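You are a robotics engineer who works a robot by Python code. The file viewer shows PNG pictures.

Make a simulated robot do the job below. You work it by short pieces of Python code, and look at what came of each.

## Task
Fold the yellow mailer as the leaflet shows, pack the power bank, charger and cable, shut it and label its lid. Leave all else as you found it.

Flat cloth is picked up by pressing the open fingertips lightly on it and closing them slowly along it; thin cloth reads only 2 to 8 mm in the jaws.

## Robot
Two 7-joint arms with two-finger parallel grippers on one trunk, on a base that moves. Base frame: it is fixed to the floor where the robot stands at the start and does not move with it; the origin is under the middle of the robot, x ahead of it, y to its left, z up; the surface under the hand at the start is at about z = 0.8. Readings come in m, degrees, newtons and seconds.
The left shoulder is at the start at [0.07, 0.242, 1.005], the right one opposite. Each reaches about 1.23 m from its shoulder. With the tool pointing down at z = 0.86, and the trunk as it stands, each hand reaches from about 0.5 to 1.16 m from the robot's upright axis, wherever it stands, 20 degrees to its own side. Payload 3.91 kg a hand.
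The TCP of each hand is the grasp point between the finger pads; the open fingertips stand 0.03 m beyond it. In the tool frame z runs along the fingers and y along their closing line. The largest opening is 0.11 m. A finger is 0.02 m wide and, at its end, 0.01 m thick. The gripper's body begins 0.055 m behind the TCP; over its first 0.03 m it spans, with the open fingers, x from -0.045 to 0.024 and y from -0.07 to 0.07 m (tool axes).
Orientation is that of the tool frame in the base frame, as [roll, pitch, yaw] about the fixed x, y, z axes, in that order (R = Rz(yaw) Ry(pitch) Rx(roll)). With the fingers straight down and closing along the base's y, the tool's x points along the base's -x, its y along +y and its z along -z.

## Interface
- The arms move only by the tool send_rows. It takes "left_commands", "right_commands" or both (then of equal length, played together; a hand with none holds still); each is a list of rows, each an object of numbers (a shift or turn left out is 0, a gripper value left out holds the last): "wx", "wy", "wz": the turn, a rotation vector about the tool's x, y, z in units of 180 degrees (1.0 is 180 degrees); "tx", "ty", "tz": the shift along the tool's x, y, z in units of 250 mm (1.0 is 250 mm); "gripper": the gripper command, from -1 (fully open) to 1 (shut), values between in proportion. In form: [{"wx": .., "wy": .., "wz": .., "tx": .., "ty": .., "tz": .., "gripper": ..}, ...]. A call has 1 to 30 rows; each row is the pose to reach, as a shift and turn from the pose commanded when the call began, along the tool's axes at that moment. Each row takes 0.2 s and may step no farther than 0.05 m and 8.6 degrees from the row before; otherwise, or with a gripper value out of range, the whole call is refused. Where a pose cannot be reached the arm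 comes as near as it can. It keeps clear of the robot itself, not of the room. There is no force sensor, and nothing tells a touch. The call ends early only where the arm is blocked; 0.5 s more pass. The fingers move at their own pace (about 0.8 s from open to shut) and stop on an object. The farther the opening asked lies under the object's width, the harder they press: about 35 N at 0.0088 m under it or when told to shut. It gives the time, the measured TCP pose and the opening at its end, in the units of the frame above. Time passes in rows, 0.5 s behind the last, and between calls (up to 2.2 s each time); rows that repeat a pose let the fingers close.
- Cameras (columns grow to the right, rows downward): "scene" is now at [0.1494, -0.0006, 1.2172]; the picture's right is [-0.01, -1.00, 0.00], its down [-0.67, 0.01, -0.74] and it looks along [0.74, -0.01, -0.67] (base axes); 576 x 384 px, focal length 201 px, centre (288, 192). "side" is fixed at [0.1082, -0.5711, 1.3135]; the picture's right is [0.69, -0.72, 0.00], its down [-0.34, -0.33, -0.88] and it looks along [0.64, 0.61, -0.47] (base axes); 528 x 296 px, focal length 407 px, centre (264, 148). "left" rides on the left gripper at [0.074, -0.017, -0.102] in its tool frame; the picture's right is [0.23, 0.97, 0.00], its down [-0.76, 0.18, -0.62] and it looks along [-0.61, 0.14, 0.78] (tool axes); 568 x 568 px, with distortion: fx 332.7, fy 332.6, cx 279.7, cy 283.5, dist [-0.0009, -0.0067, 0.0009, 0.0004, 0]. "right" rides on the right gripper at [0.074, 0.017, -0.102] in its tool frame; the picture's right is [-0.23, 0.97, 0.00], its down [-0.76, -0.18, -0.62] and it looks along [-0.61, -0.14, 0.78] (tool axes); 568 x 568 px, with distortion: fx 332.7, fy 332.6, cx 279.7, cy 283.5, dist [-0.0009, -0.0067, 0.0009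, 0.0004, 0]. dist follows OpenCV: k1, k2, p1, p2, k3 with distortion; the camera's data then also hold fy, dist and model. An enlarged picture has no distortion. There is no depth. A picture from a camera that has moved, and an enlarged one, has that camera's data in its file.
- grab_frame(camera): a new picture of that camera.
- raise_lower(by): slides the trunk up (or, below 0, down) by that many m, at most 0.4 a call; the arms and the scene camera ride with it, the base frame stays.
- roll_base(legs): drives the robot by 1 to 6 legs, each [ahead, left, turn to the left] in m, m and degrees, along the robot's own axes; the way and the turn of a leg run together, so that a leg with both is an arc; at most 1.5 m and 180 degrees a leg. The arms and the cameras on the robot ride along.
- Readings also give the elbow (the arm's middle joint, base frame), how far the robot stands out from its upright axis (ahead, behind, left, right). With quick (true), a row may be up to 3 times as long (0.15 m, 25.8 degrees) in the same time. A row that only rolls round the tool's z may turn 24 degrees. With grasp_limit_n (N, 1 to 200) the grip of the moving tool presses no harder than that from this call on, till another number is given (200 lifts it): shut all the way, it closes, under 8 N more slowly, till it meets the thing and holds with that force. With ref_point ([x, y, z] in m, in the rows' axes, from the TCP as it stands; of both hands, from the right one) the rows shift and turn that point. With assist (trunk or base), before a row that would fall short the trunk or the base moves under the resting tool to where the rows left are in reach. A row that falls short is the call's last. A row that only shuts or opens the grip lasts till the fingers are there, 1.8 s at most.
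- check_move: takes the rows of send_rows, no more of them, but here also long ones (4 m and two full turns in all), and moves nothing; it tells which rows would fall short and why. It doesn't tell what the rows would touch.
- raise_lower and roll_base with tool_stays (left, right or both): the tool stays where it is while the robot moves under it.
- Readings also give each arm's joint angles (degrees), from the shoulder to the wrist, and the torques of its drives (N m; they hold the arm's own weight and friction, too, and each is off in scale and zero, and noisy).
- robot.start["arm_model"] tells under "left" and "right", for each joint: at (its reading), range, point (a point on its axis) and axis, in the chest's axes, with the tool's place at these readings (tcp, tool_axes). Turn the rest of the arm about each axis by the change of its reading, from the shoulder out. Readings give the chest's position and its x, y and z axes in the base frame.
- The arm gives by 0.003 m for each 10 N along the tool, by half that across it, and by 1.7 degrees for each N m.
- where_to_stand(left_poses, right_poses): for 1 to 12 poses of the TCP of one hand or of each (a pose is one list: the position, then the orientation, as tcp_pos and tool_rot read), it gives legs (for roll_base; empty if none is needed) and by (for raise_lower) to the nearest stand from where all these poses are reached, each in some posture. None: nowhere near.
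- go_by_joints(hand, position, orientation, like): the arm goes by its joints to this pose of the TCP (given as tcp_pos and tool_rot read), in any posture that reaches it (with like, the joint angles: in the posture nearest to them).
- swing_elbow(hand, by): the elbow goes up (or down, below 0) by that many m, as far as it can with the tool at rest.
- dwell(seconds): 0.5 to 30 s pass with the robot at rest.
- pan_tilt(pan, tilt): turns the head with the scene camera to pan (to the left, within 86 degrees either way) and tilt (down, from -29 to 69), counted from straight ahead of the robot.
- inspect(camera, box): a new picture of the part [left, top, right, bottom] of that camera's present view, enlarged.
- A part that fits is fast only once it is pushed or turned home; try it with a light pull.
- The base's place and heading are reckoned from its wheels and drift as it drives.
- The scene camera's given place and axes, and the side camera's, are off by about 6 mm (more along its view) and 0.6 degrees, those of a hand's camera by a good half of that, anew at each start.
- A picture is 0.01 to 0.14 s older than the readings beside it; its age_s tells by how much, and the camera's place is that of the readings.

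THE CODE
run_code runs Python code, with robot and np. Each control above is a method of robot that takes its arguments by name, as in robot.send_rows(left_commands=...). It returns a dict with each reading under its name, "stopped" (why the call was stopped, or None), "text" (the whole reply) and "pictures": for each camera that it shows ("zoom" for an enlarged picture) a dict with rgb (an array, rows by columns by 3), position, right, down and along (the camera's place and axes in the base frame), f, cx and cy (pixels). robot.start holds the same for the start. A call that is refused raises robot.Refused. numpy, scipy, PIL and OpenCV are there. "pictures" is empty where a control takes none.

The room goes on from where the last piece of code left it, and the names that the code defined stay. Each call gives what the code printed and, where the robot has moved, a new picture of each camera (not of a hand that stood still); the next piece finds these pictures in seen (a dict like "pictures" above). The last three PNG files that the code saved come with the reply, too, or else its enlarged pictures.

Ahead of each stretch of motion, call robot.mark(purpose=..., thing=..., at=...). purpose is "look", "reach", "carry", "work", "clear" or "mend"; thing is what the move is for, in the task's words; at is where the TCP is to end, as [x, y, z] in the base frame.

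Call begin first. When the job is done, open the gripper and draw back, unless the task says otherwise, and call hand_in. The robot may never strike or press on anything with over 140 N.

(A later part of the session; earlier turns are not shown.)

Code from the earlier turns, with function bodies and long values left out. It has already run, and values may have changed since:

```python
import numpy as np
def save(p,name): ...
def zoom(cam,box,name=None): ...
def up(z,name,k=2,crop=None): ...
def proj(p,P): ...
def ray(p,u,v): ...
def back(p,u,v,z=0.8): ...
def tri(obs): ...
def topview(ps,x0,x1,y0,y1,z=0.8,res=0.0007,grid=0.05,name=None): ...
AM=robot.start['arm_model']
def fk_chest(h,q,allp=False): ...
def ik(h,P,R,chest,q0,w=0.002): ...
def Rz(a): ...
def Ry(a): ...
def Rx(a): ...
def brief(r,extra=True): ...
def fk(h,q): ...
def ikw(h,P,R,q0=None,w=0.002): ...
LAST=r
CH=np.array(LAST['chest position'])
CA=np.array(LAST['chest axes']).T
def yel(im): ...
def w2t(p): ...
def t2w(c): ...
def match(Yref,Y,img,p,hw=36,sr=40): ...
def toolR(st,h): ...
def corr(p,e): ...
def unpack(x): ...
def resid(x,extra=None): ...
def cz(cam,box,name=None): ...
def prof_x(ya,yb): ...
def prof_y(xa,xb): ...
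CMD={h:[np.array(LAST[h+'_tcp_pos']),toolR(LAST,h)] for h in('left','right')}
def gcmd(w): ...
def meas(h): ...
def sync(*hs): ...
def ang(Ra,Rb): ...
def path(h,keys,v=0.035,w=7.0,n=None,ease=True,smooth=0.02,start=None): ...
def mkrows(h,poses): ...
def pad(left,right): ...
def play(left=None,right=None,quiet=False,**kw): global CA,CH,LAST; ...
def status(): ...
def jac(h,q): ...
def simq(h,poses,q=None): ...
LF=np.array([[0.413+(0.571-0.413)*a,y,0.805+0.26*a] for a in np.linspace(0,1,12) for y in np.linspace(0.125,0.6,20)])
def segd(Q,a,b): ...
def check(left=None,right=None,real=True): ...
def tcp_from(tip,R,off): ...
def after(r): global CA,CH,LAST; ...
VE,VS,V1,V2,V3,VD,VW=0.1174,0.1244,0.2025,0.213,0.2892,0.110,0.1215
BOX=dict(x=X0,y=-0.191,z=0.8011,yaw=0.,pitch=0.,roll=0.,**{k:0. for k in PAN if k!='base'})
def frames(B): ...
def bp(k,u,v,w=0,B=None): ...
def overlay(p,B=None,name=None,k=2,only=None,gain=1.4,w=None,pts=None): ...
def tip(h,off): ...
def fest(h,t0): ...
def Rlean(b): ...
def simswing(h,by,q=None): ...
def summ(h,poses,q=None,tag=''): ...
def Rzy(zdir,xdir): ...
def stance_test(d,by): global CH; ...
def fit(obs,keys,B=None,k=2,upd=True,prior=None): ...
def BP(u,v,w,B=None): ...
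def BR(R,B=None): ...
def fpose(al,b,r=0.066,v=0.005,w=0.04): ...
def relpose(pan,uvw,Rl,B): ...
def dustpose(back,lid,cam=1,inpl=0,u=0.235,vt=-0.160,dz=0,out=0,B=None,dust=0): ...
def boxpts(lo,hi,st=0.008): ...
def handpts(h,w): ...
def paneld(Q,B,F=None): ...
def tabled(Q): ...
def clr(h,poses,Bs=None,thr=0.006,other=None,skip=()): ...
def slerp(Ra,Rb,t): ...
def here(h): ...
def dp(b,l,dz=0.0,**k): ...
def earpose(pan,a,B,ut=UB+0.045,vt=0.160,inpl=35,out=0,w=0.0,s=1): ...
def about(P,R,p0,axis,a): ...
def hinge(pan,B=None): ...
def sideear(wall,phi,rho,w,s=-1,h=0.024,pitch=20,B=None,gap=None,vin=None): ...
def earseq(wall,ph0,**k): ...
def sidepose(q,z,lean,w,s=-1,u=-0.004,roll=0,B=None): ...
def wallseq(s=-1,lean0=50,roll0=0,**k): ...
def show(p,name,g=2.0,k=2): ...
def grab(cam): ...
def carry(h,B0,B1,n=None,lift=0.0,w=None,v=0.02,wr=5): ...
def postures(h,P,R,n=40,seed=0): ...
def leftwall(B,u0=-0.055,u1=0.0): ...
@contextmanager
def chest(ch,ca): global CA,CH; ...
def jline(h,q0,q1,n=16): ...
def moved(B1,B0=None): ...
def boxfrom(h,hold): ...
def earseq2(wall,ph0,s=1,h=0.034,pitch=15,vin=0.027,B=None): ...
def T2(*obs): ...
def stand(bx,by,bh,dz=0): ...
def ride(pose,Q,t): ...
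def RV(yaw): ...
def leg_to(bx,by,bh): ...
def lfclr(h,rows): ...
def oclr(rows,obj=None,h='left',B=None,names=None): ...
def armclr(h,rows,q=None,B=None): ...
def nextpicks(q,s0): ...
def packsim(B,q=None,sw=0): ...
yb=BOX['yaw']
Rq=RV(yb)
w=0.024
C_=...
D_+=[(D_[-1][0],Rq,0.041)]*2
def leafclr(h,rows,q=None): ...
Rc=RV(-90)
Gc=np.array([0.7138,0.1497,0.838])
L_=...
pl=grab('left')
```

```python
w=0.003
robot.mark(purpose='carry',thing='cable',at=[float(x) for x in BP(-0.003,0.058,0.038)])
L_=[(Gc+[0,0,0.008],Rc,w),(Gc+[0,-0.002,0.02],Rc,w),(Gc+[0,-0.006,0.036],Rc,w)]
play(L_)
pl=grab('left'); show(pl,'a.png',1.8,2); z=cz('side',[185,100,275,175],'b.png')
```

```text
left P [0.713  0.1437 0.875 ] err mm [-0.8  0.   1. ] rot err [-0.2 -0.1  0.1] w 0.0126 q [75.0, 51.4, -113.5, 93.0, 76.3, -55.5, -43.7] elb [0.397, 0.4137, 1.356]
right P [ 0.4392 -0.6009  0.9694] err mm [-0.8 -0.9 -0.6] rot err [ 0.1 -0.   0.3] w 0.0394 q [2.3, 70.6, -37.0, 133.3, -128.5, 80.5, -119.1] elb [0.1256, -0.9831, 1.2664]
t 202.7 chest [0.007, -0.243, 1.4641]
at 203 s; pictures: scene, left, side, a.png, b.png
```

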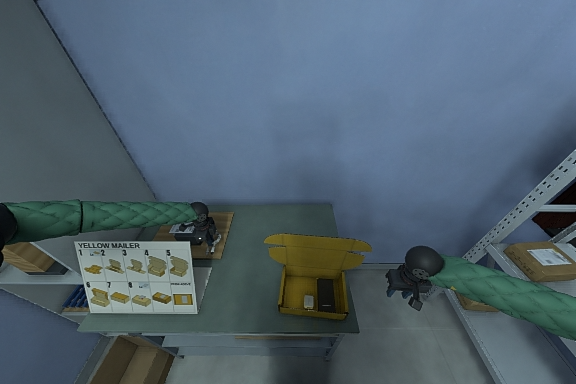

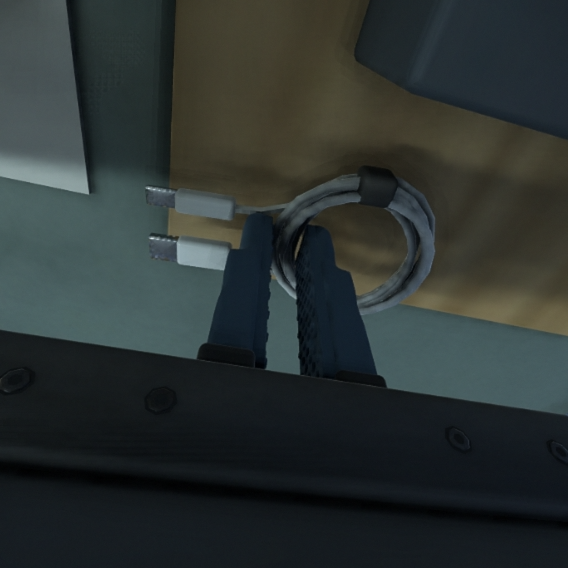

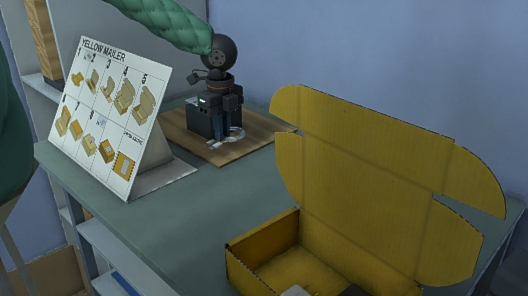

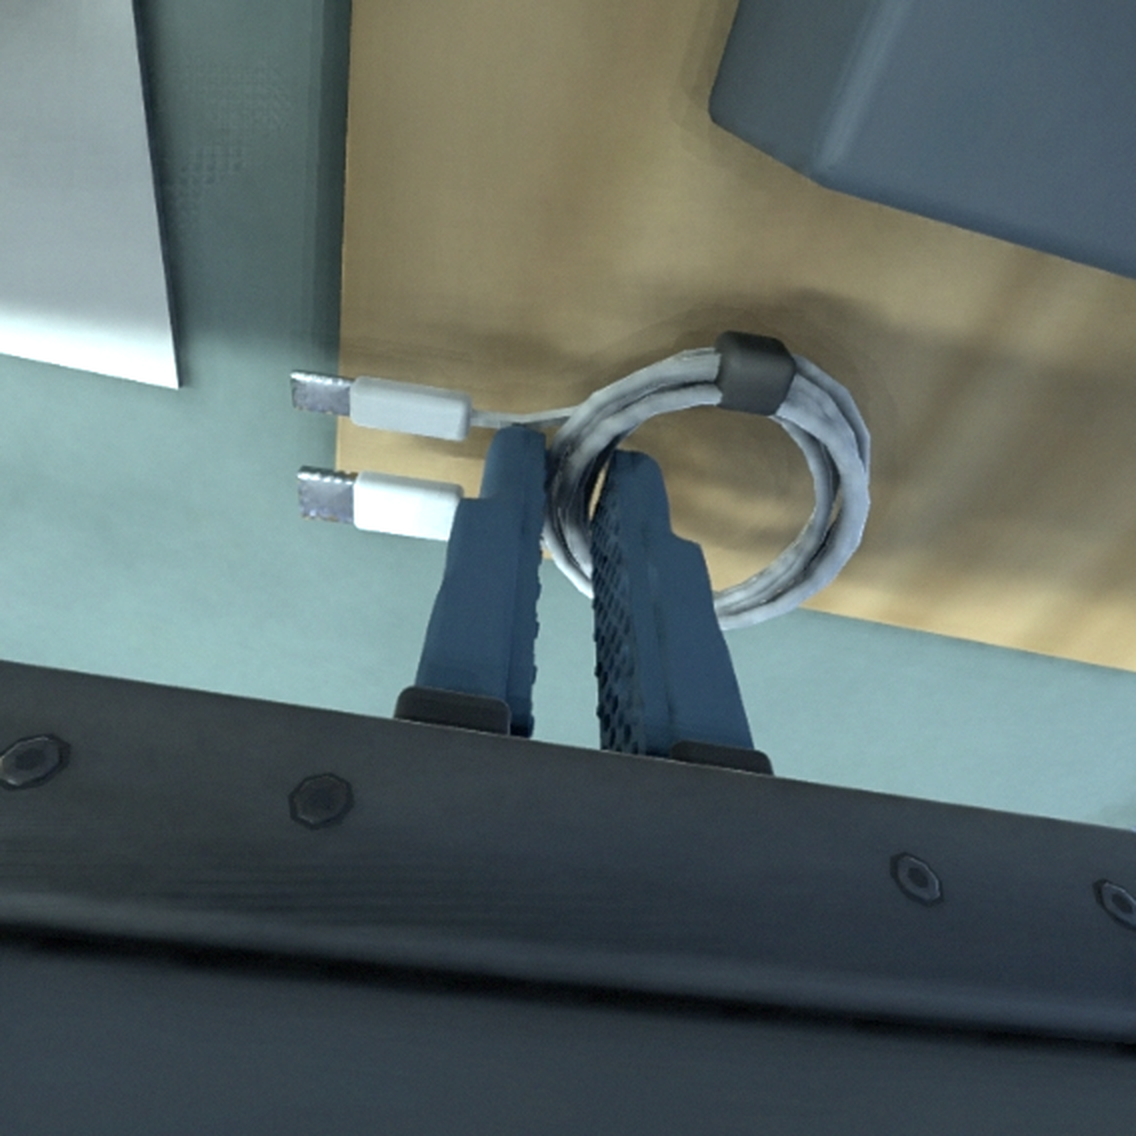

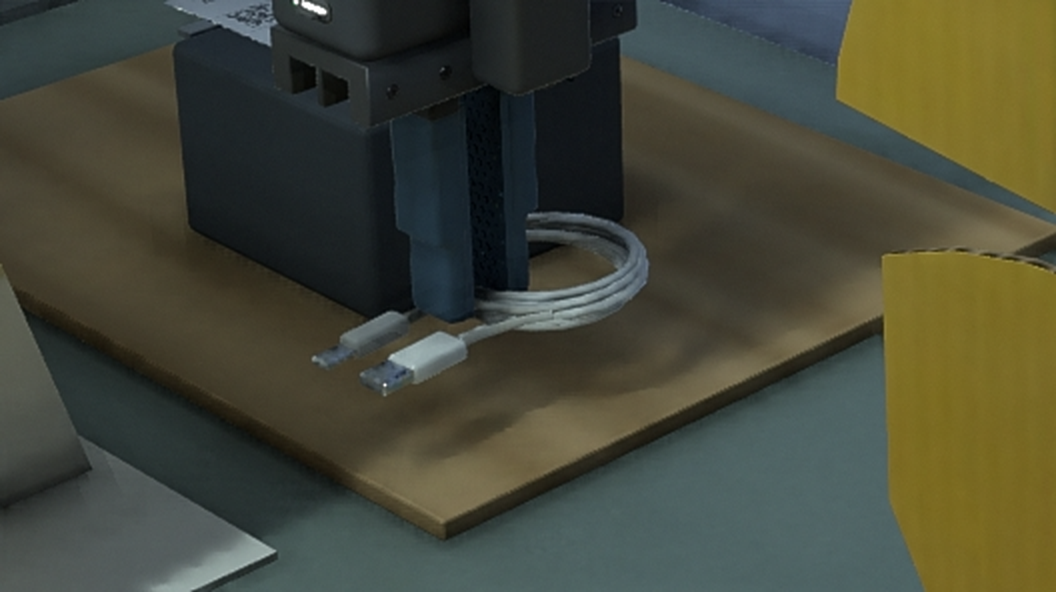

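```python
CB=np.vstack([boxpts([-0.035,-0.068,0.02],[0.041,0.007,0.035],0.005),boxpts([-0.024,0.007,0.028],[0.016,0.061,0.035],0.005)])
print(Rc@np.array([0.041,-0.068,0]))
Rq=RV(-90+yb-4)
C_=path('left',[(np.array([0.70,0.08,0.925]),Rc,w),(np.array([0.63,-0.015,0.94]),RV(-92),w),(np.array([0.50,-0.05,0.942]),RV(-95),w),(BP(-0.024,0.15,0.135),Rq,w),(BP(-0.008,0.060,0.126),Rq,w,0.028)],v=0.04,smooth=0.01)
D_=[(BP(u,0.058,z),Rq,w) for u,z in ((-0.004,0.114),(-0.003,0.094),(-0.003,0.072),(-0.003,0.053),(-0.003,0.042),(-0.003,0.0375),(-0.003,0.0365))]
D_+=[(D_[-1][0],Rq,0.021)]*2
summ('left',C_+D_); oclr(C_+D_,CB); armclr('left',C_+D_); print(leafclr('left',C_))
```

```text
[-0.068  0.041  0.   ]
 left 26 end [  65.   22. -115.  108.   55.  -68.   -3.] margin [ 92.  45.  31.  20.  87.  42. 129.] err 0.0 elb [0.52 0.19 1.24] leaf 0.047 maxstep 4.0
obj:base 0@23; obj:front 2@23; hand:base 5@23; obj:innL 9@22; obj:brgL 9@17; hand:lid 12@17; hand:tuck 13@17; obj:fearL 13@23; obj:outL 15@15; obj:back 17@23; obj:bearL 19@13; hand:front 20@23; hand:wingL 22@14; hand:brgL 22@14; hand:innL 22@14; hand:dustL 22@14; obj:lid 23@17; hand:outL 23@13; hand:back 24@23; hand:fearL 26@13; obj:dustL 32@14; hand:leaflet 32@5
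forearm tuck 19@17; wingL 20@18; lid 22@21; dustL 29@23
(array([0.047, 0.084]), np.float64(0.032))
at 203 s; pictures: none, as the robot has not moved
```

```python
CB[:,1]*=-1; oclr(C_+D_,CB)
play(C_+D_)
pl=grab('left'); overlay(pl,name='a.png',gain=2.2)
```

```text
obj:base 0@23; hand:base 5@23; obj:back 8@23; obj:front 10@23; hand:lid 12@17; hand:tuck 13@17; obj:brgL 13@15; obj:innL 13@15; obj:lid 13@17; obj:outL 15@14; obj:bearL 17@14; obj:fearL 18@23; obj:dustL 19@15; hand:front 20@23; hand:wingL 22@14; hand:brgL 22@14; hand:innL 22@14; hand:dustL 22@14; hand:outL 23@13; hand:back 24@23; hand:fearL 26@13; hand:leaflet 32@5
left P [ 0.4931 -0.2661  0.8385] err mm [ 0.9 -0.2  0.9] rot err [-0.1 -0.1  0. ] w 0.0206 q [65.7, 22.6, -115.2, 109.5, 54.3, -67.8, -2.4] elb [0.5146, 0.1918, 1.2385]
right P [ 0.4394 -0.6012  0.9689] err mm [-0.6 -1.2 -1.1] rot err [ 0.1 -0.   0.3] w 0.0394 q [2.6, 70.4, -37.0, 133.4, -128.5, 81.0, -118.9] elb [0.1293, -0.9842, 1.2645]
t 208.2 chest [0.0073, -0.2467, 1.4637]
at 208 s; pictures: scene, left, side, a.png
```

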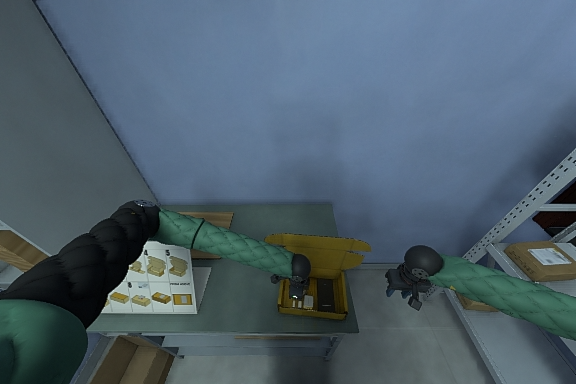

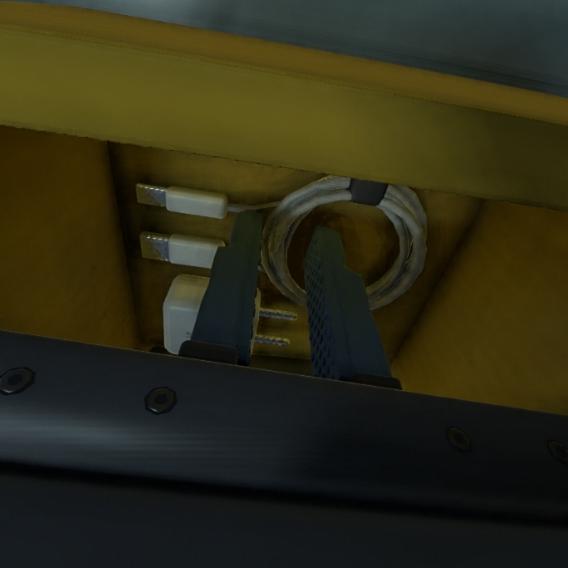

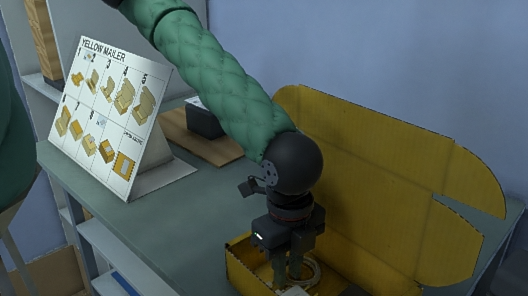

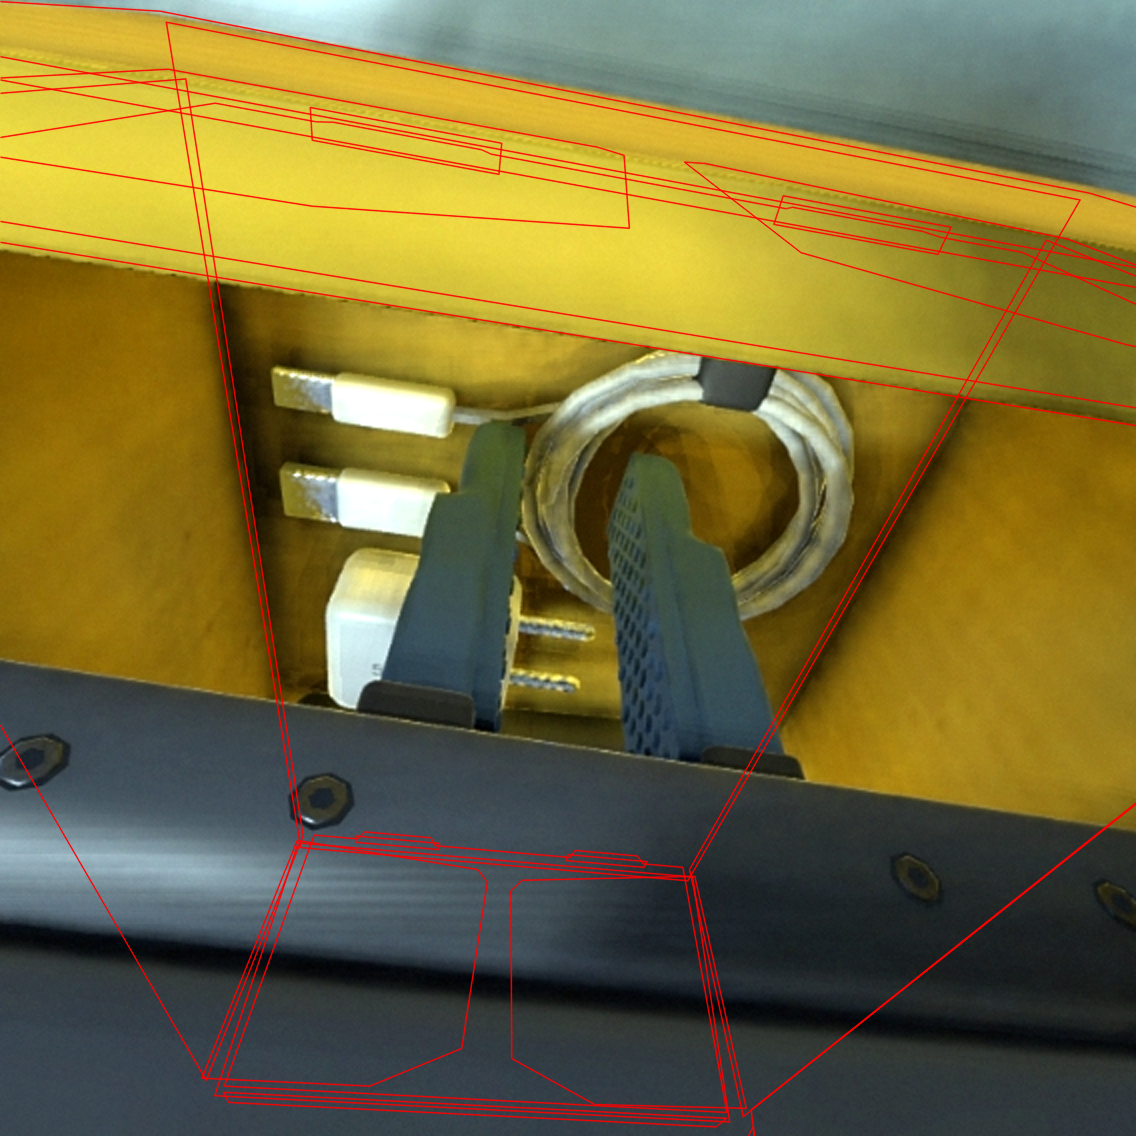

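```python
UH,UL_,UT_=0.1548,0.3114,0.3898
def ppose(pan,tip,zl,xl,w,B):
    P,R=relpose(pan,np.array(tip,float),Rzy(zl,xl),B); return (P-R[:,2]*0.03,R,w)
def sweep(pan,c,e,zl,xl,B,rho=0.05,vin=0.03,wq=0.0045,W=0.058,ph0=-14,ex=0.022):
    "fold the flap beyond crease point c (direction e) round and squeeze it flat; returns (in rows, out rows, flap angles)"
    c=np.array(c,float); e=np.array(e,float); n=np.array([0,0,1.])
    f=lambda d,nn,w: ppose(pan,c+e*d+n*(nn-0.005-w/2),zl,xl,w,B)
    ph=list(np.linspace(ph0,118,9)); a=[]
    for p in ph:
        r=rho-max(0,p-90)*0.0002; a.append(f(r*np.cos(np.radians(p)),r*np.sin(np.radians(p)),W))
    a+=[f(-vi,g+0.005,w) for w,g,vi in ((0.04,0.029,vin-0.004),(0.022,0.017,vin),(0.009,0.0068,vin),(wq,wq/2+0.0012,vin),(wq,wq/2+0.0012,vin),(wq,wq/2+0.0012,vin))]
    b=[f(-vi,g+0.005,w) for w,g,vi in ((0.025,0.018,vin-0.002),(0.04,0.028,0.016),(0.05,0.034,-0.003),(0.05,0.034,-ex))]
    return a,b,[max(0,p+7) for p in ph]+[145,160,172,177,177,177,150,120,92,90]
def sidez(s,p): return [-np.sin(np.radians(p)),-s*np.cos(np.radians(p)),0]
def holdlid(B,out=0,w=0.0): return ppose('lid',[UH+0.060,-0.098-out,0],[0,1,0],[1,0,0],w,B)
def holdtuck(B,out=0,w=0.0): return ppose('tuck',[UL_+0.055,-0.106-out,0],[0,1,0],[1,0,0],w,B)
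def edgepose(B,out=0,w=0.0,v=0.058,d=0.028): return ppose('tuck',[UT_-d+out,v,0],[-1,0,0],[0,1,0],w,B)
def lidplan(B0,sL,sR):
    S={}; B=dict(B0)
    Ta,Tb,_=sweep('lid',[UL_,-0.03,0],[1,0,0],[-1,0,0],[0,1,0],B,rho=0.054,vin=0.04)
    pre=ppose('lid',[UT_+0.02,0.0,-0.045],[-1,0,0],[0,1,0],0.058,B)
    S['L toT']=path('left',[(np.array([sL[0][0],sL[0][1],pre[0][2]+0.01]),sL[1],0.04),pre,Ta[0]],start=sL); S['L T']=Ta+Tb
    S['R hold']=path('right',[holdlid(B,0.10,0.03),holdlid(B,0,0.03)],start=sR)
    B9=dict(B,tuck=90); B1=dict(B,tuck=16)
    S['R regrip']=path('right',[holdlid(B,0.105,0.03),holdtuck(B9,0.10,0.04),holdtuck(B9,0,0.04)],start=S['R hold'][-1])
    S['R open']=[holdtuck(dict(B,tuck=t)) for t in np.linspace(90,16,11)[1:]]
    Wa,Wb,_=sweep('tuck',[UL_+0.030,VW,0],[0,1,0],[-1,0,0],[0,1,0],B1,rho=0.04,vin=0.025,ph0=-20,ex=0.03)
    S['L toW']=path('left',[ppose('tuck',[UL_+0.06,0.16,-0.06],[-1,0,0],[0,1,0],0.058,B1),Wa[0]],start=Tb[-1]); S['L W']=Wa+Wb
    Da,Db,_=sweep('lid',[UH+0.105,VD,0],[0,1,0],sidez(1,35),[-1,0,0],B1,rho=0.045,vin=0.028,ph0=-20,ex=0.025)
    S['L toD']=path('left',[Da[0]],start=Wb[-1]); S['L D']=Da+Db
    S['L toE']=path('left',[ppose('tuck',[UT_,0.18,0],[-1,0,0],[0,1,0],0.04,B1),edgepose(B1,0.045,0.03),edgepose(B1,0,0.03)],start=Db[-1])
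    Wa,Wb,_=sweep('tuck',[UL_+0.030,-VW,0],[0,-1,0],sidez(-1,15),[1,0,0],B1,rho=0.045,vin=0.03,ph0=-20)
    S['R toW']=path('right',[holdtuck(B1,0.10,0.03),Wa[0]],start=S['R open'][-1]); S['R W']=Wa+Wb
    Da,Db,_=sweep('lid',[UH+0.105,-VD,0],[0,-1,0],sidez(-1,15),[1,0,0],B1,rho=0.045,vin=0.03,ph0=-20)
    S['R toD']=path('right',[Da[0]],start=Wb[-1]); S['R D']=Da+Db
    l0=B['lid']; l1=180-B['back']
    S['L shut']=[edgepose(dict(B,lid=l,tuck=t)) for l,t in zip(np.linspace(l0,l1,14),np.linspace(16,10,14))]+[edgepose(dict(B,lid=l1,tuck=t)) for t in (16,23,30)]
    return S
print(VW,VD)
Lup=(BP(-0.02,0.06,0.20),RV(-96),0.03); qup=simq('left',path('left',[Lup]))[-1][0]
sR0=(CMD['right'][0],CMD['right'][1],0.04)
def trial(bx,by,bh,dz,verbose=False,swl=0):
    Q,t=stand(bx,by,bh,dz)
    with chest(Q@CH+t,Q@CA):
        S=lidplan(BOX,ride(Lup,Q,t),ride(sR0,Q,t)); q={'L':simswing('left',swl,qup) if swl else qup,'R':np.array(LAST['right_joint angles'])}; res={}
        for k,rows in S.items():
            h='left' if k[0]=='L' else 'right'; qs=simq(h,rows,q[k[0]]); Qs=np.array([a for a,e in qs]); rg=np.array(AM[h]['range'])
            mg=np.minimum(Qs-rg[:,0],rg[:,1]-Qs).min(0); lf=leafclr(h,rows,q[k[0]])[0].min() if h=='left' else 1
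            res[k]=(mg.min(),int(mg.argmin())+1,max(e for a,e in qs),lf)
            if verbose: summ(h,rows,q[k[0]],k)
            q[k[0]]=Qs[-1]
        print((bx,by,bh,dz,swl),' | '.join('%s m%.0f(j%d)%s%s'%(k,v[0],v[1],' ERR%.2f'%v[2] if v[2]>0.002 else '',' LF%.0f'%(v[3]*1000) if v[3]<0.03 else '') for k,v in res.items() if v[0]<8 or v[2]>0.002 or v[3]<0.03),'| min LF %.0f'%(1000*min(v[3] for v in res.values())))
for bx in (-0.18,-0.28):
    for by in (-0.27,-0.38):
        for dz in (0,-0.15): trial(bx,by,0,dz)
```

```text
0.1215 0.11
(-0.18, -0.27, 0, 0, 0) R regrip m2(j7) | L shut m1(j6) | min LF 45
(-0.18, -0.27, 0, -0.15, 0) L toD m28(j4) LF24 | L D m42(j4) LF24 | L shut m0(j6) | min LF 24
(-0.18, -0.38, 0, 0, 0) R regrip m1(j7) | L shut m3(j6) | min LF 59
(-0.18, -0.38, 0, -0.15, 0) L shut m1(j4) | min LF 42
(-0.28, -0.27, 0, 0, 0) R regrip m1(j7) | L shut m3(j6) | min LF 55
(-0.28, -0.27, 0, -0.15, 0) L shut m2(j6) | min LF 37
(-0.28, -0.38, 0, 0, 0) R regrip m0(j7) | min LF 67
(-0.28, -0.38, 0, -0.15, 0)  | min LF 52
at 208 s; pictures: none, as the robot has not moved
```

```python
trial(-0.28,-0.38,0,-0.15,True)
for a_ in ((-0.28,-0.38,-5,-0.15),(-0.28,-0.36,0,-0.10),(-0.32,-0.38,0,-0.15),(-0.30,-0.42,0,-0.2),(-0.26,-0.42,0,-0.15)): trial(*a_)
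```

```text
L toT left 24 end [ 91.  24. -92.  84.  88. -86. -36.] margin [ 75.  47.  39.  12.  69.  25. 136.] err 0.0 elb [0.3  0.05 1.32] leaf 0.261 maxstep 5.0
L T left 19 end [ 89.  28. -93.  93.  86. -85. -31.] margin [ 79.  47.  52.  50.  76.  28. 136.] err 0.0 elb [0.29 0.08 1.31] leaf 0.279 maxstep 3.0
R hold right 22 end [ 27.  20. -23.  83. -68.  66. -81.] margin [ 70.  43. 110.  13.  39.  27.  53.] err 0.0 elb [ 0.06 -0.79  0.87] leaf 0.586 maxstep 6.0
R regrip right 21 end [  22.   16.  -13.   99.  -78.   70. -156.] margin [ 86.  39. 125.  45.  86.  41.  15.] err 0.0 elb [ 0.02 -0.77  0.84] leaf 0.588 maxstep 6.0
R open right 10 end [ 29.  21. -18.  96. -74.  66. -79.] margin [ 88.  40. 129.  45.  86.  46.  24.] err 0.0 elb [ 0.08 -0.81  0.89] leaf 0.588 maxstep 8.0
L toW left 9 end [ 90.  44. -93.  97.  75. -74. -40.] margin [ 79.  52.  54.  47.  79.  31. 132.] err 0.0 elb [0.21 0.21 1.31] leaf 0.248 maxstep 3.0
L W left 19 end [ 89.  47. -94. 105.  72. -74. -35.] margin [ 80.  65.  53.  39.  89.  40. 132.] err 0.0 elb [0.19 0.23 1.31] leaf 0.242 maxstep 2.0
L toD left 10 end [ 67.  43. -74.  73. 128. -67. -84.] margin [82. 66. 54. 40. 36. 43. 88.] err 0.0 elb [0.19 0.2  1.16] leaf 0.053 maxstep 7.0
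L D left 19 end [ 65.  48. -75.  84. 127. -62. -80.] margin [103.  66.  71.  58.  36.  48.  88.] err 0.0 elb [0.15 0.24 1.16] leaf 0.052 maxstep 2.0
L toE left 15 end [ 91.  39. -94. 105.  73. -77. -28.] margin [77. 62. 53. 37. 40. 37. 95.] err 0.0 elb [0.24 0.17 1.32] leaf 0.084 maxstep 7.0
R toW right 7 end [ 36.  27. -21.  93. -81.  68. -74.] margin [ 94.  44. 126.  48.  83.  45.  91.] err 0.0 elb [ 0.11 -0.86  0.94] leaf 0.606 maxstep 5.0
R W right 19 end [ 30.  28. -22. 100. -83.  65. -71.] margin [ 96.  48. 122.  43.  77.  47.  98.] err 0.0 elb [ 0.07 -0.87  0.91] leaf 0.574 maxstep 2.0
R toD right 5 end [ 35.  25. -24.  83. -78.  71. -69.] margin [ 97.  48. 123.  45.  81.  44. 101.] err 0.0 elb [ 0.11 -0.84  0.93] leaf 0.626 maxstep 5.0
R D right 19 end [ 30.  26. -25.  92. -80.  67. -65.] margin [ 96.  46. 120.  51.  81.  44. 103.] err 0.0 elb [ 0.07 -0.85  0.9 ] leaf 0.562 maxstep 2.0
L shut left 17 end [  53.   38. -115.  104.  -77.  -99.   33.] margin [ 79.  61.  32.  11.  87.  16. 139.] err 0.0 elb [0.14 0.17 1.04] leaf 0.246 maxstep 12.0
(-0.28, -0.38, 0, -0.15, 0)  | min LF 52
(-0.28, -0.38, -5, -0.15, 0)  | min LF 52
(-0.28, -0.36, 0, -0.1, 0)  | min LF 54
(-0.32, -0.38, 0, -0.15, 0)  | min LF 57
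(-0.3, -0.42, 0, -0.2, 0)  | min LF 56
(-0.26, -0.42, 0, -0.15, 0) L shut m8(j4) | min LF 55
at 208 s; pictures: none, as the robot has not moved
```

```python
trial(-0.29,-0.38,-2,-0.11)
Pl,Rl=CMD['left']; Lup=(BP(-0.025,0.06,0.26),RV(-96),0.04)
L_=path('left',[(Pl+[0,0,0.03],Rl,0.021,0.02),(Pl+[-0.004,0,0.10],Rl,0.025),Lup],v=0.044,smooth=0.004); oclr(L_); armclr('left',L_); summ('left',L_)
robot.mark(purpose='clear',thing='cable',at=[float(x) for x in Lup[0]])
play(L_,quiet=True)
pk=grab('left'); show(pk,'a.png',2.0,2)
robot.mark(purpose='reach',thing='lid of the yellow mailer',at=[0.53,-0.36,1.16])
r=robot.roll_base(legs=[leg_to(-0.29,-0.38,-2)]); after(r); print(r['stopped'],r['robot x, y, heading'])
r=robot.raise_lower(by=-0.11); after(r); print(r['stopped']); sync('left','right'); status()
ps=grab('scene'); overlay(ps,name='b.png')
```

```text
(-0.29, -0.38, -2, -0.11, 0)  | min LF 57
hand:lid 14@2; hand:base 14@0; hand:tuck 15@3; hand:front 28@0; hand:back 30@0; hand:brgL 34@0; hand:innL 34@0; hand:dustL 34@2
forearm tuck 21@2; wingL 22@2; lid 22@0; dustL 31@0
 left 8 end [  78.   27. -106.  127.   68.  -80.    6.] margin [ 92.  46.  32.  17.  96.  35. 166.] err 0.0 elb [0.54 0.22 1.35] leaf 0.094 maxstep 3.0
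None [-0.2987, -0.382, -2.0]
None
left P [ 0.1738 -0.4262  0.9522] err mm [0. 0. 0.] rot err [0. 0. 0.] w 0.0396 q [78.3, 26.7, -106.2, 128.4, 67.6, -80.3, 7.6] elb [0.2733, 0.0553, 1.2452]
right P [ 0.1214 -0.7659  0.8591] err mm [0. 0. 0.] rot err [0. 0. 0.] w 0.0394 q [2.6, 70.4, -37.1, 133.4, -128.6, 80.8, -118.9] elb [-0.213, -1.1294, 1.156]
t 215.3 chest [-0.2878, -0.3843, 1.3545]
at 215 s; pictures: scene, right, left, side, a.png, b.png
```

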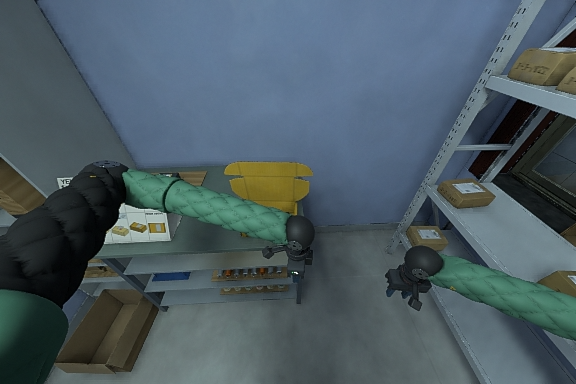

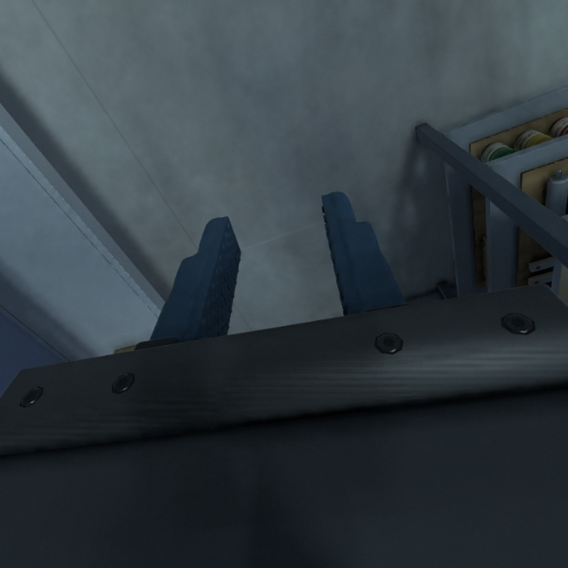

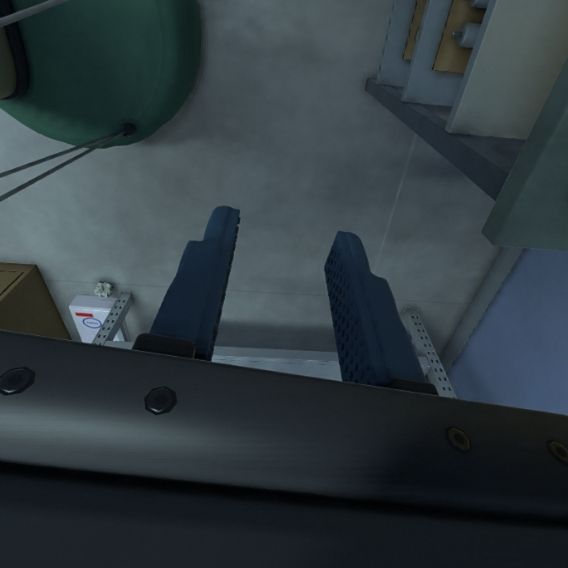

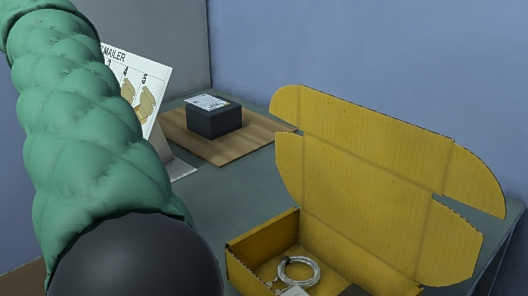

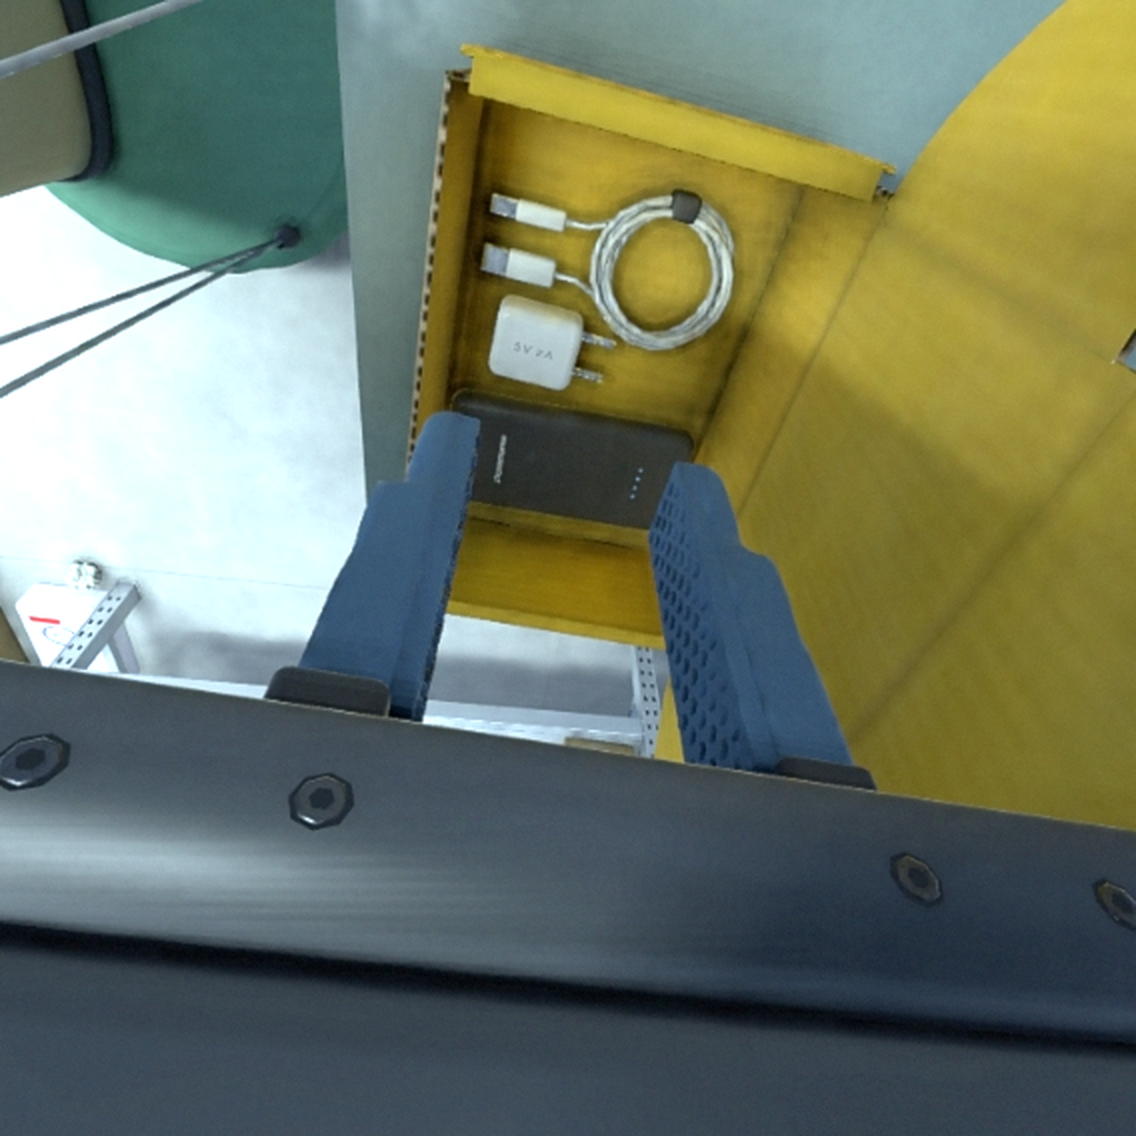

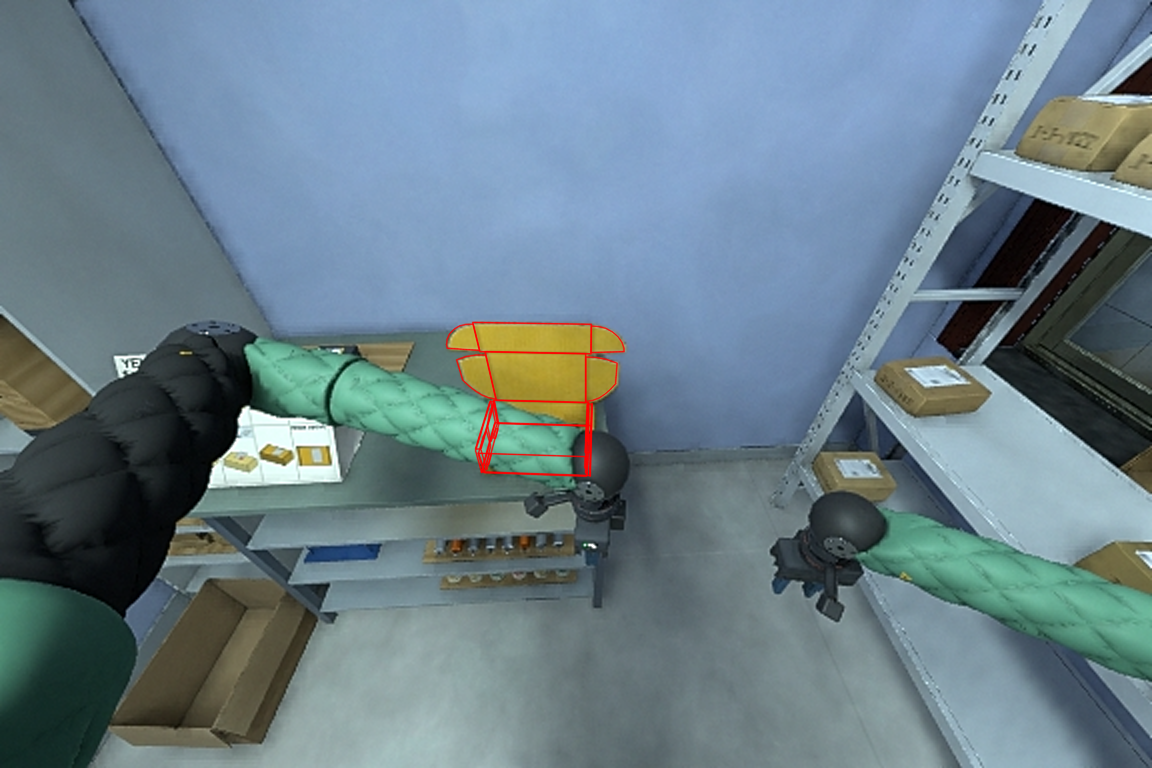

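```python
B=BOX
pre=ppose('lid',[UT_+0.018,-0.03,-0.052],[-1,0,0],[0,1,0],0.058,B)
k1=ppose('lid',[UT_+0.028,-0.04,0.07],[-1,0,0],[0,1,0],0.05,B)
L_=path('left',[k1,pre],v=0.04,smooth=0.01)
hp=holdlid(B,0.10,0.035)
R_=path('right',[(hp[0]+[-0.08,-0.07,0.0],slerp(CMD['right'][1],hp[1],0.8),0.035),hp],v=0.04,w=8,smooth=0.02)
summ('left',L_); oclr(L_); armclr('left',L_); summ('right',R_); oclr(R_,h='right'); print(leafclr('left',L_))
robot.mark(purpose='reach',thing='tuck flap of the yellow mailer',at=[float(x) for x in pre[0]])
play(L_,R_)
pl=grab('left'); pr=grab('right'); overlay(pl,name='a.png',gain=2.0); overlay(pr,name='b.png',gain=2.0); zb=cz('scene',[210,140,340,250]); overlay(zb,name='c.png',gain=1.8)
```

```text
left 15 end [ 93.  25. -94.  81.  90. -85. -38.] margin [ 77.  48.  42.  17.  74.  30. 134.] err 0.0 elb [0.29 0.04 1.38] leaf 0.304 maxstep 6.0
hand:tuck 18@13
forearm 
 right 17 end [ 28.  21. -20.  75. -64.  74. -88.] margin [ 70.  44. 110.  13.  40.  26.  52.] err 0.0 elb [ 0.03 -0.82  0.92] leaf 0.684 maxstep 7.0
hand:dustR 25@16
(array([0.304, 0.517]), np.float64(0.427))
left P [ 0.6007 -0.3674  1.1648] err mm [-1.  -1.5  0.2] rot err [0.2 0.1 0.1] w 0.0576 q [93.5, 25.8, -94.1, 83.7, 90.0, -85.5, -36.2] elb [0.2884, 0.0458, 1.3811]
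right P [ 0.5434 -0.5582  0.9372] err mm [ 0.1  0.7 -1.6] rot err [ 0.1 -0.1 -0.2] w 0.0357 q [26.8, 22.0, -19.6, 77.3, -64.0, 72.9, -87.0] elb [0.0182, -0.8249, 0.9171]
t 219.9 chest [-0.2823, -0.3809, 1.3531]
at 220 s; pictures: scene, right, left, side, a.png, b.png, c.png
```

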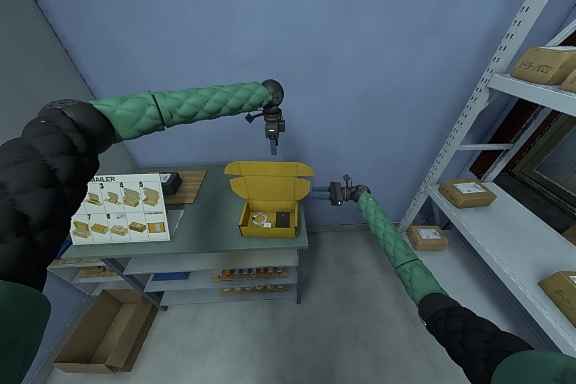

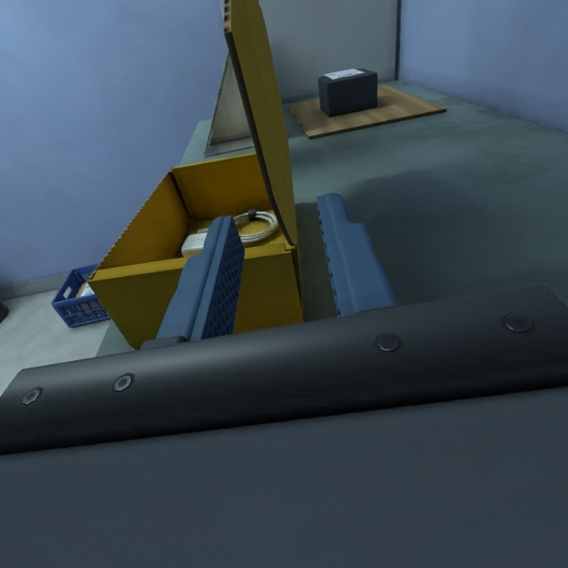

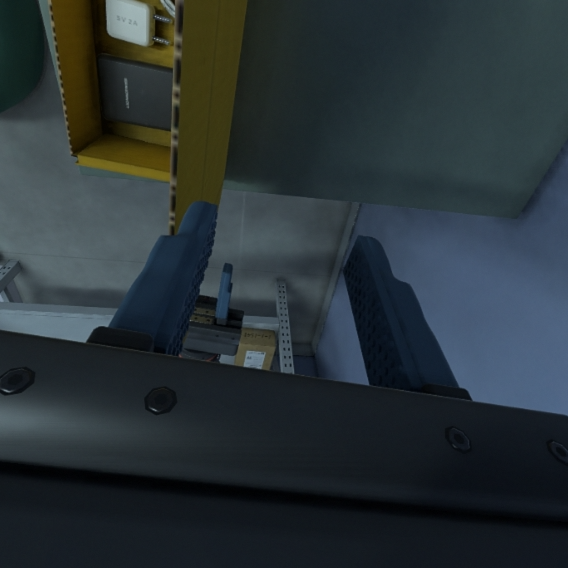

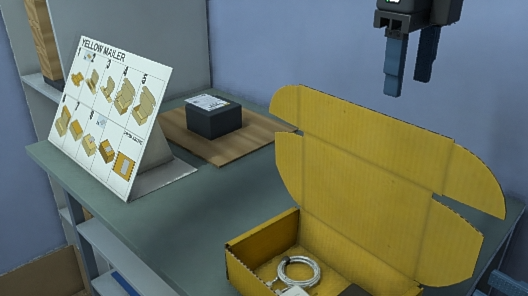

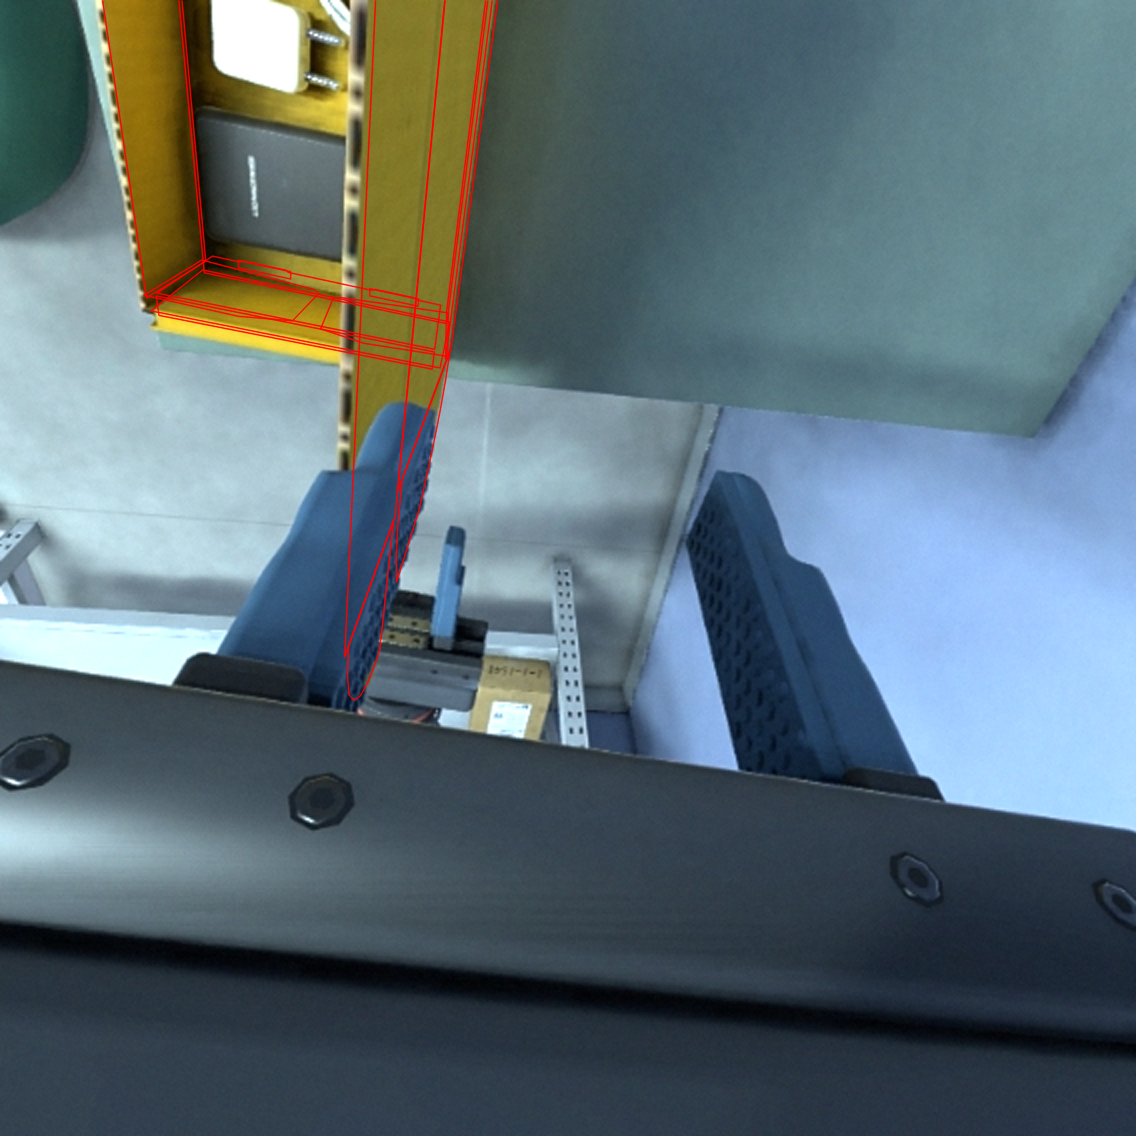

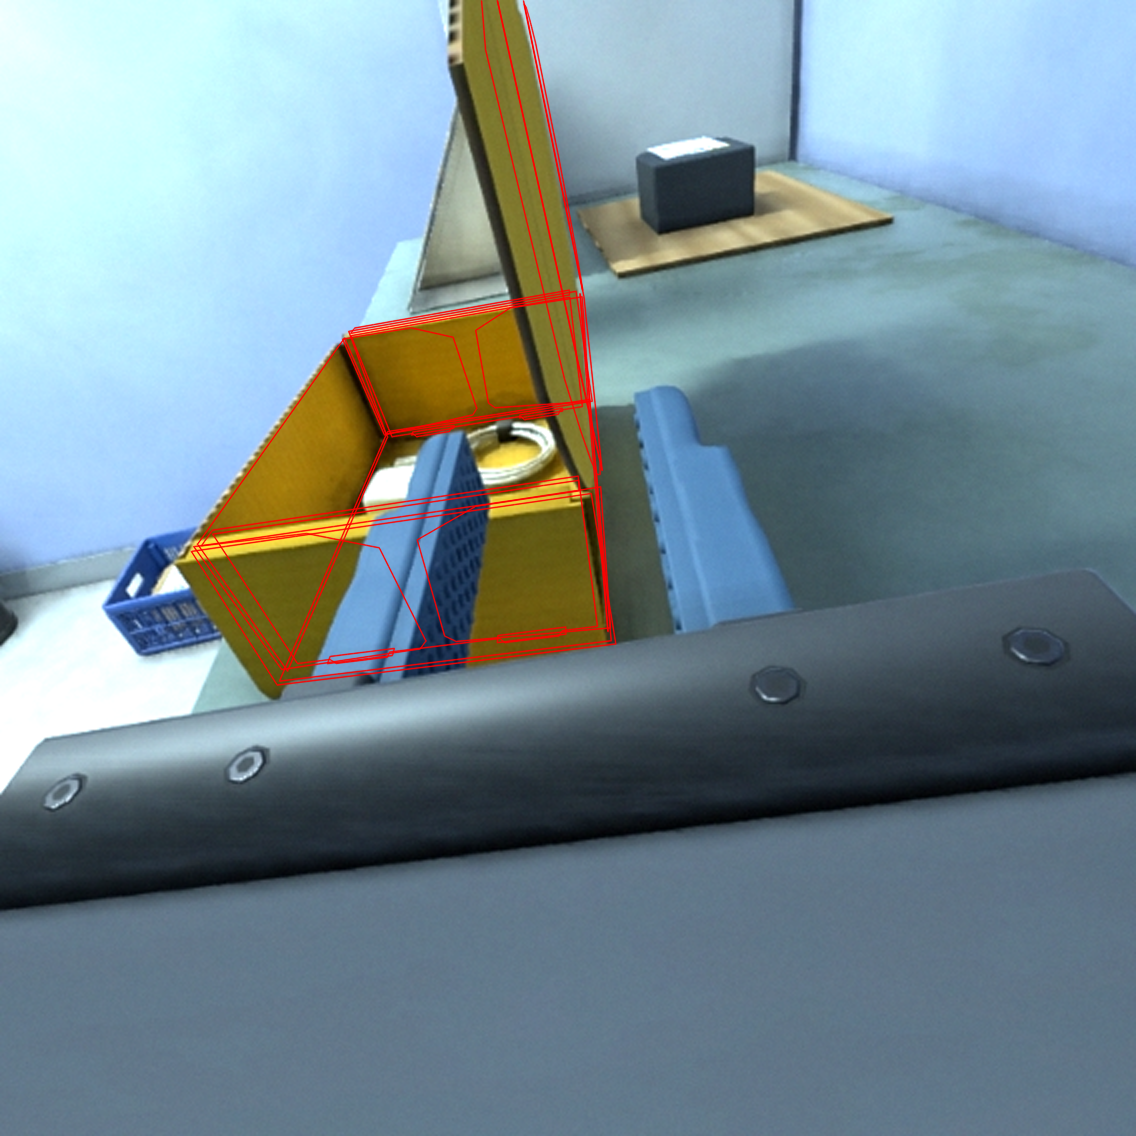

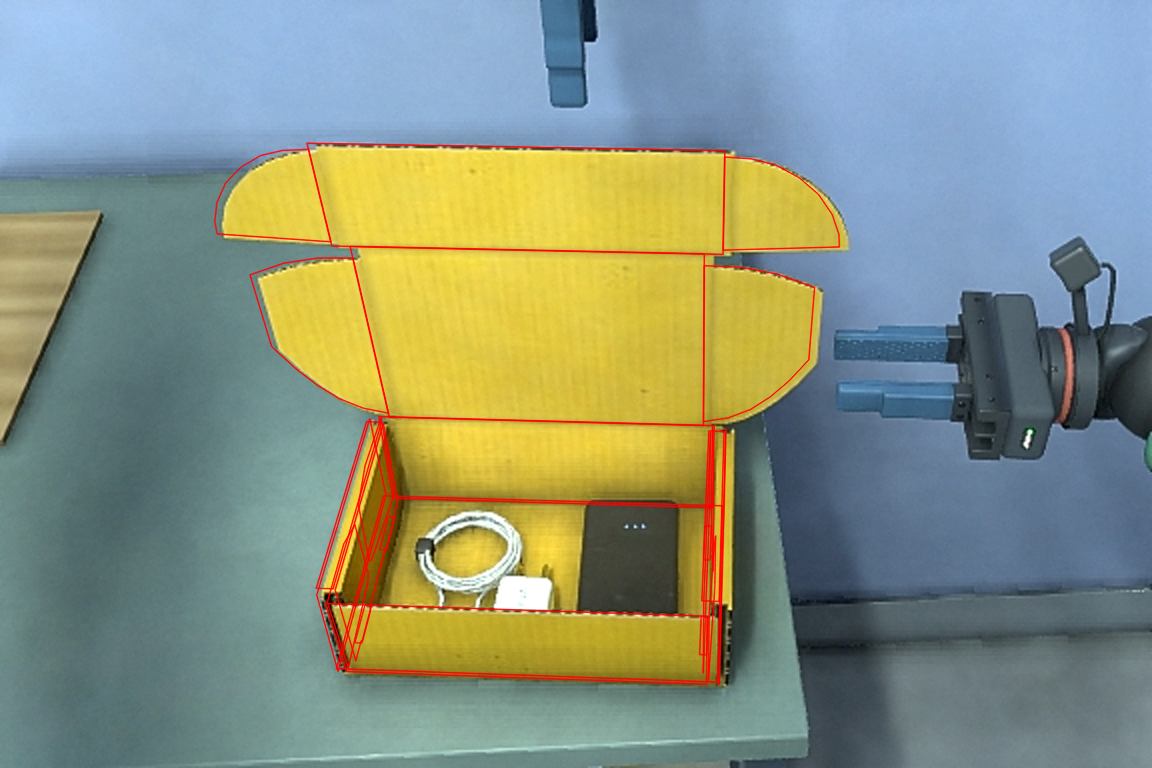

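```python
obs=[(zb,'wingL',(0.3193,0.192),(223,237)),(zb,'wingR',(0.3193,-0.192),(848,249)),(zb,'tuck',(UT_,0.1215),(314,148)),(zb,'tuck',(UT_,-0.1215),(734,154)),(zb,'dustL',(0.2858,0.179),(259,279)),(zb,'dustR',(0.2858,-0.179),(823,291)),(zb,'base',(-0.078,0.1244,0),(343,672)),(zb,'base',(-0.078,-0.1244,0),(728,685)),
(pr,'outR',(-0.078,-0.2025,0),(177,561)),(pr,'outR',(0.0786,-0.2025,0),(590,499)),(pr,'dustR',(0.2218,-0.179,0),(457,66)),(pr,'front',(-0.1528,0.1174,0),(342,343)),(pr,'base',(-0.078,-0.1244,0),(275,696)),
(pl,'outR',(-0.078,-0.2025,0),(153,326)),(pl,'front',(-0.1528,-0.1174,0),(143,309))]
Bf=fit(obs,['x','y','yaw','front','back','lid'],upd=True)
overlay(pl,name='a.png',gain=2.0); overlay(pr,name='b.png',gain=2.0)
```

```text
{'x': (0.4874, 0.0002), 'y': (-0.3297, 0.0001), 'yaw': (-5.8964, 0.0597), 'front': (86.9717, 0.3121), 'back': (90.9416, 0.5379), 'lid': (1.3551, 0.7746)} res mm [ 0.9  1.1  1.8  1.1  1.5  0.9  1.5  1.1  2.6  0.7 78.5  1.8  1.9  1.7  1.3]
at 220 s; pictures: a.png, b.png
```

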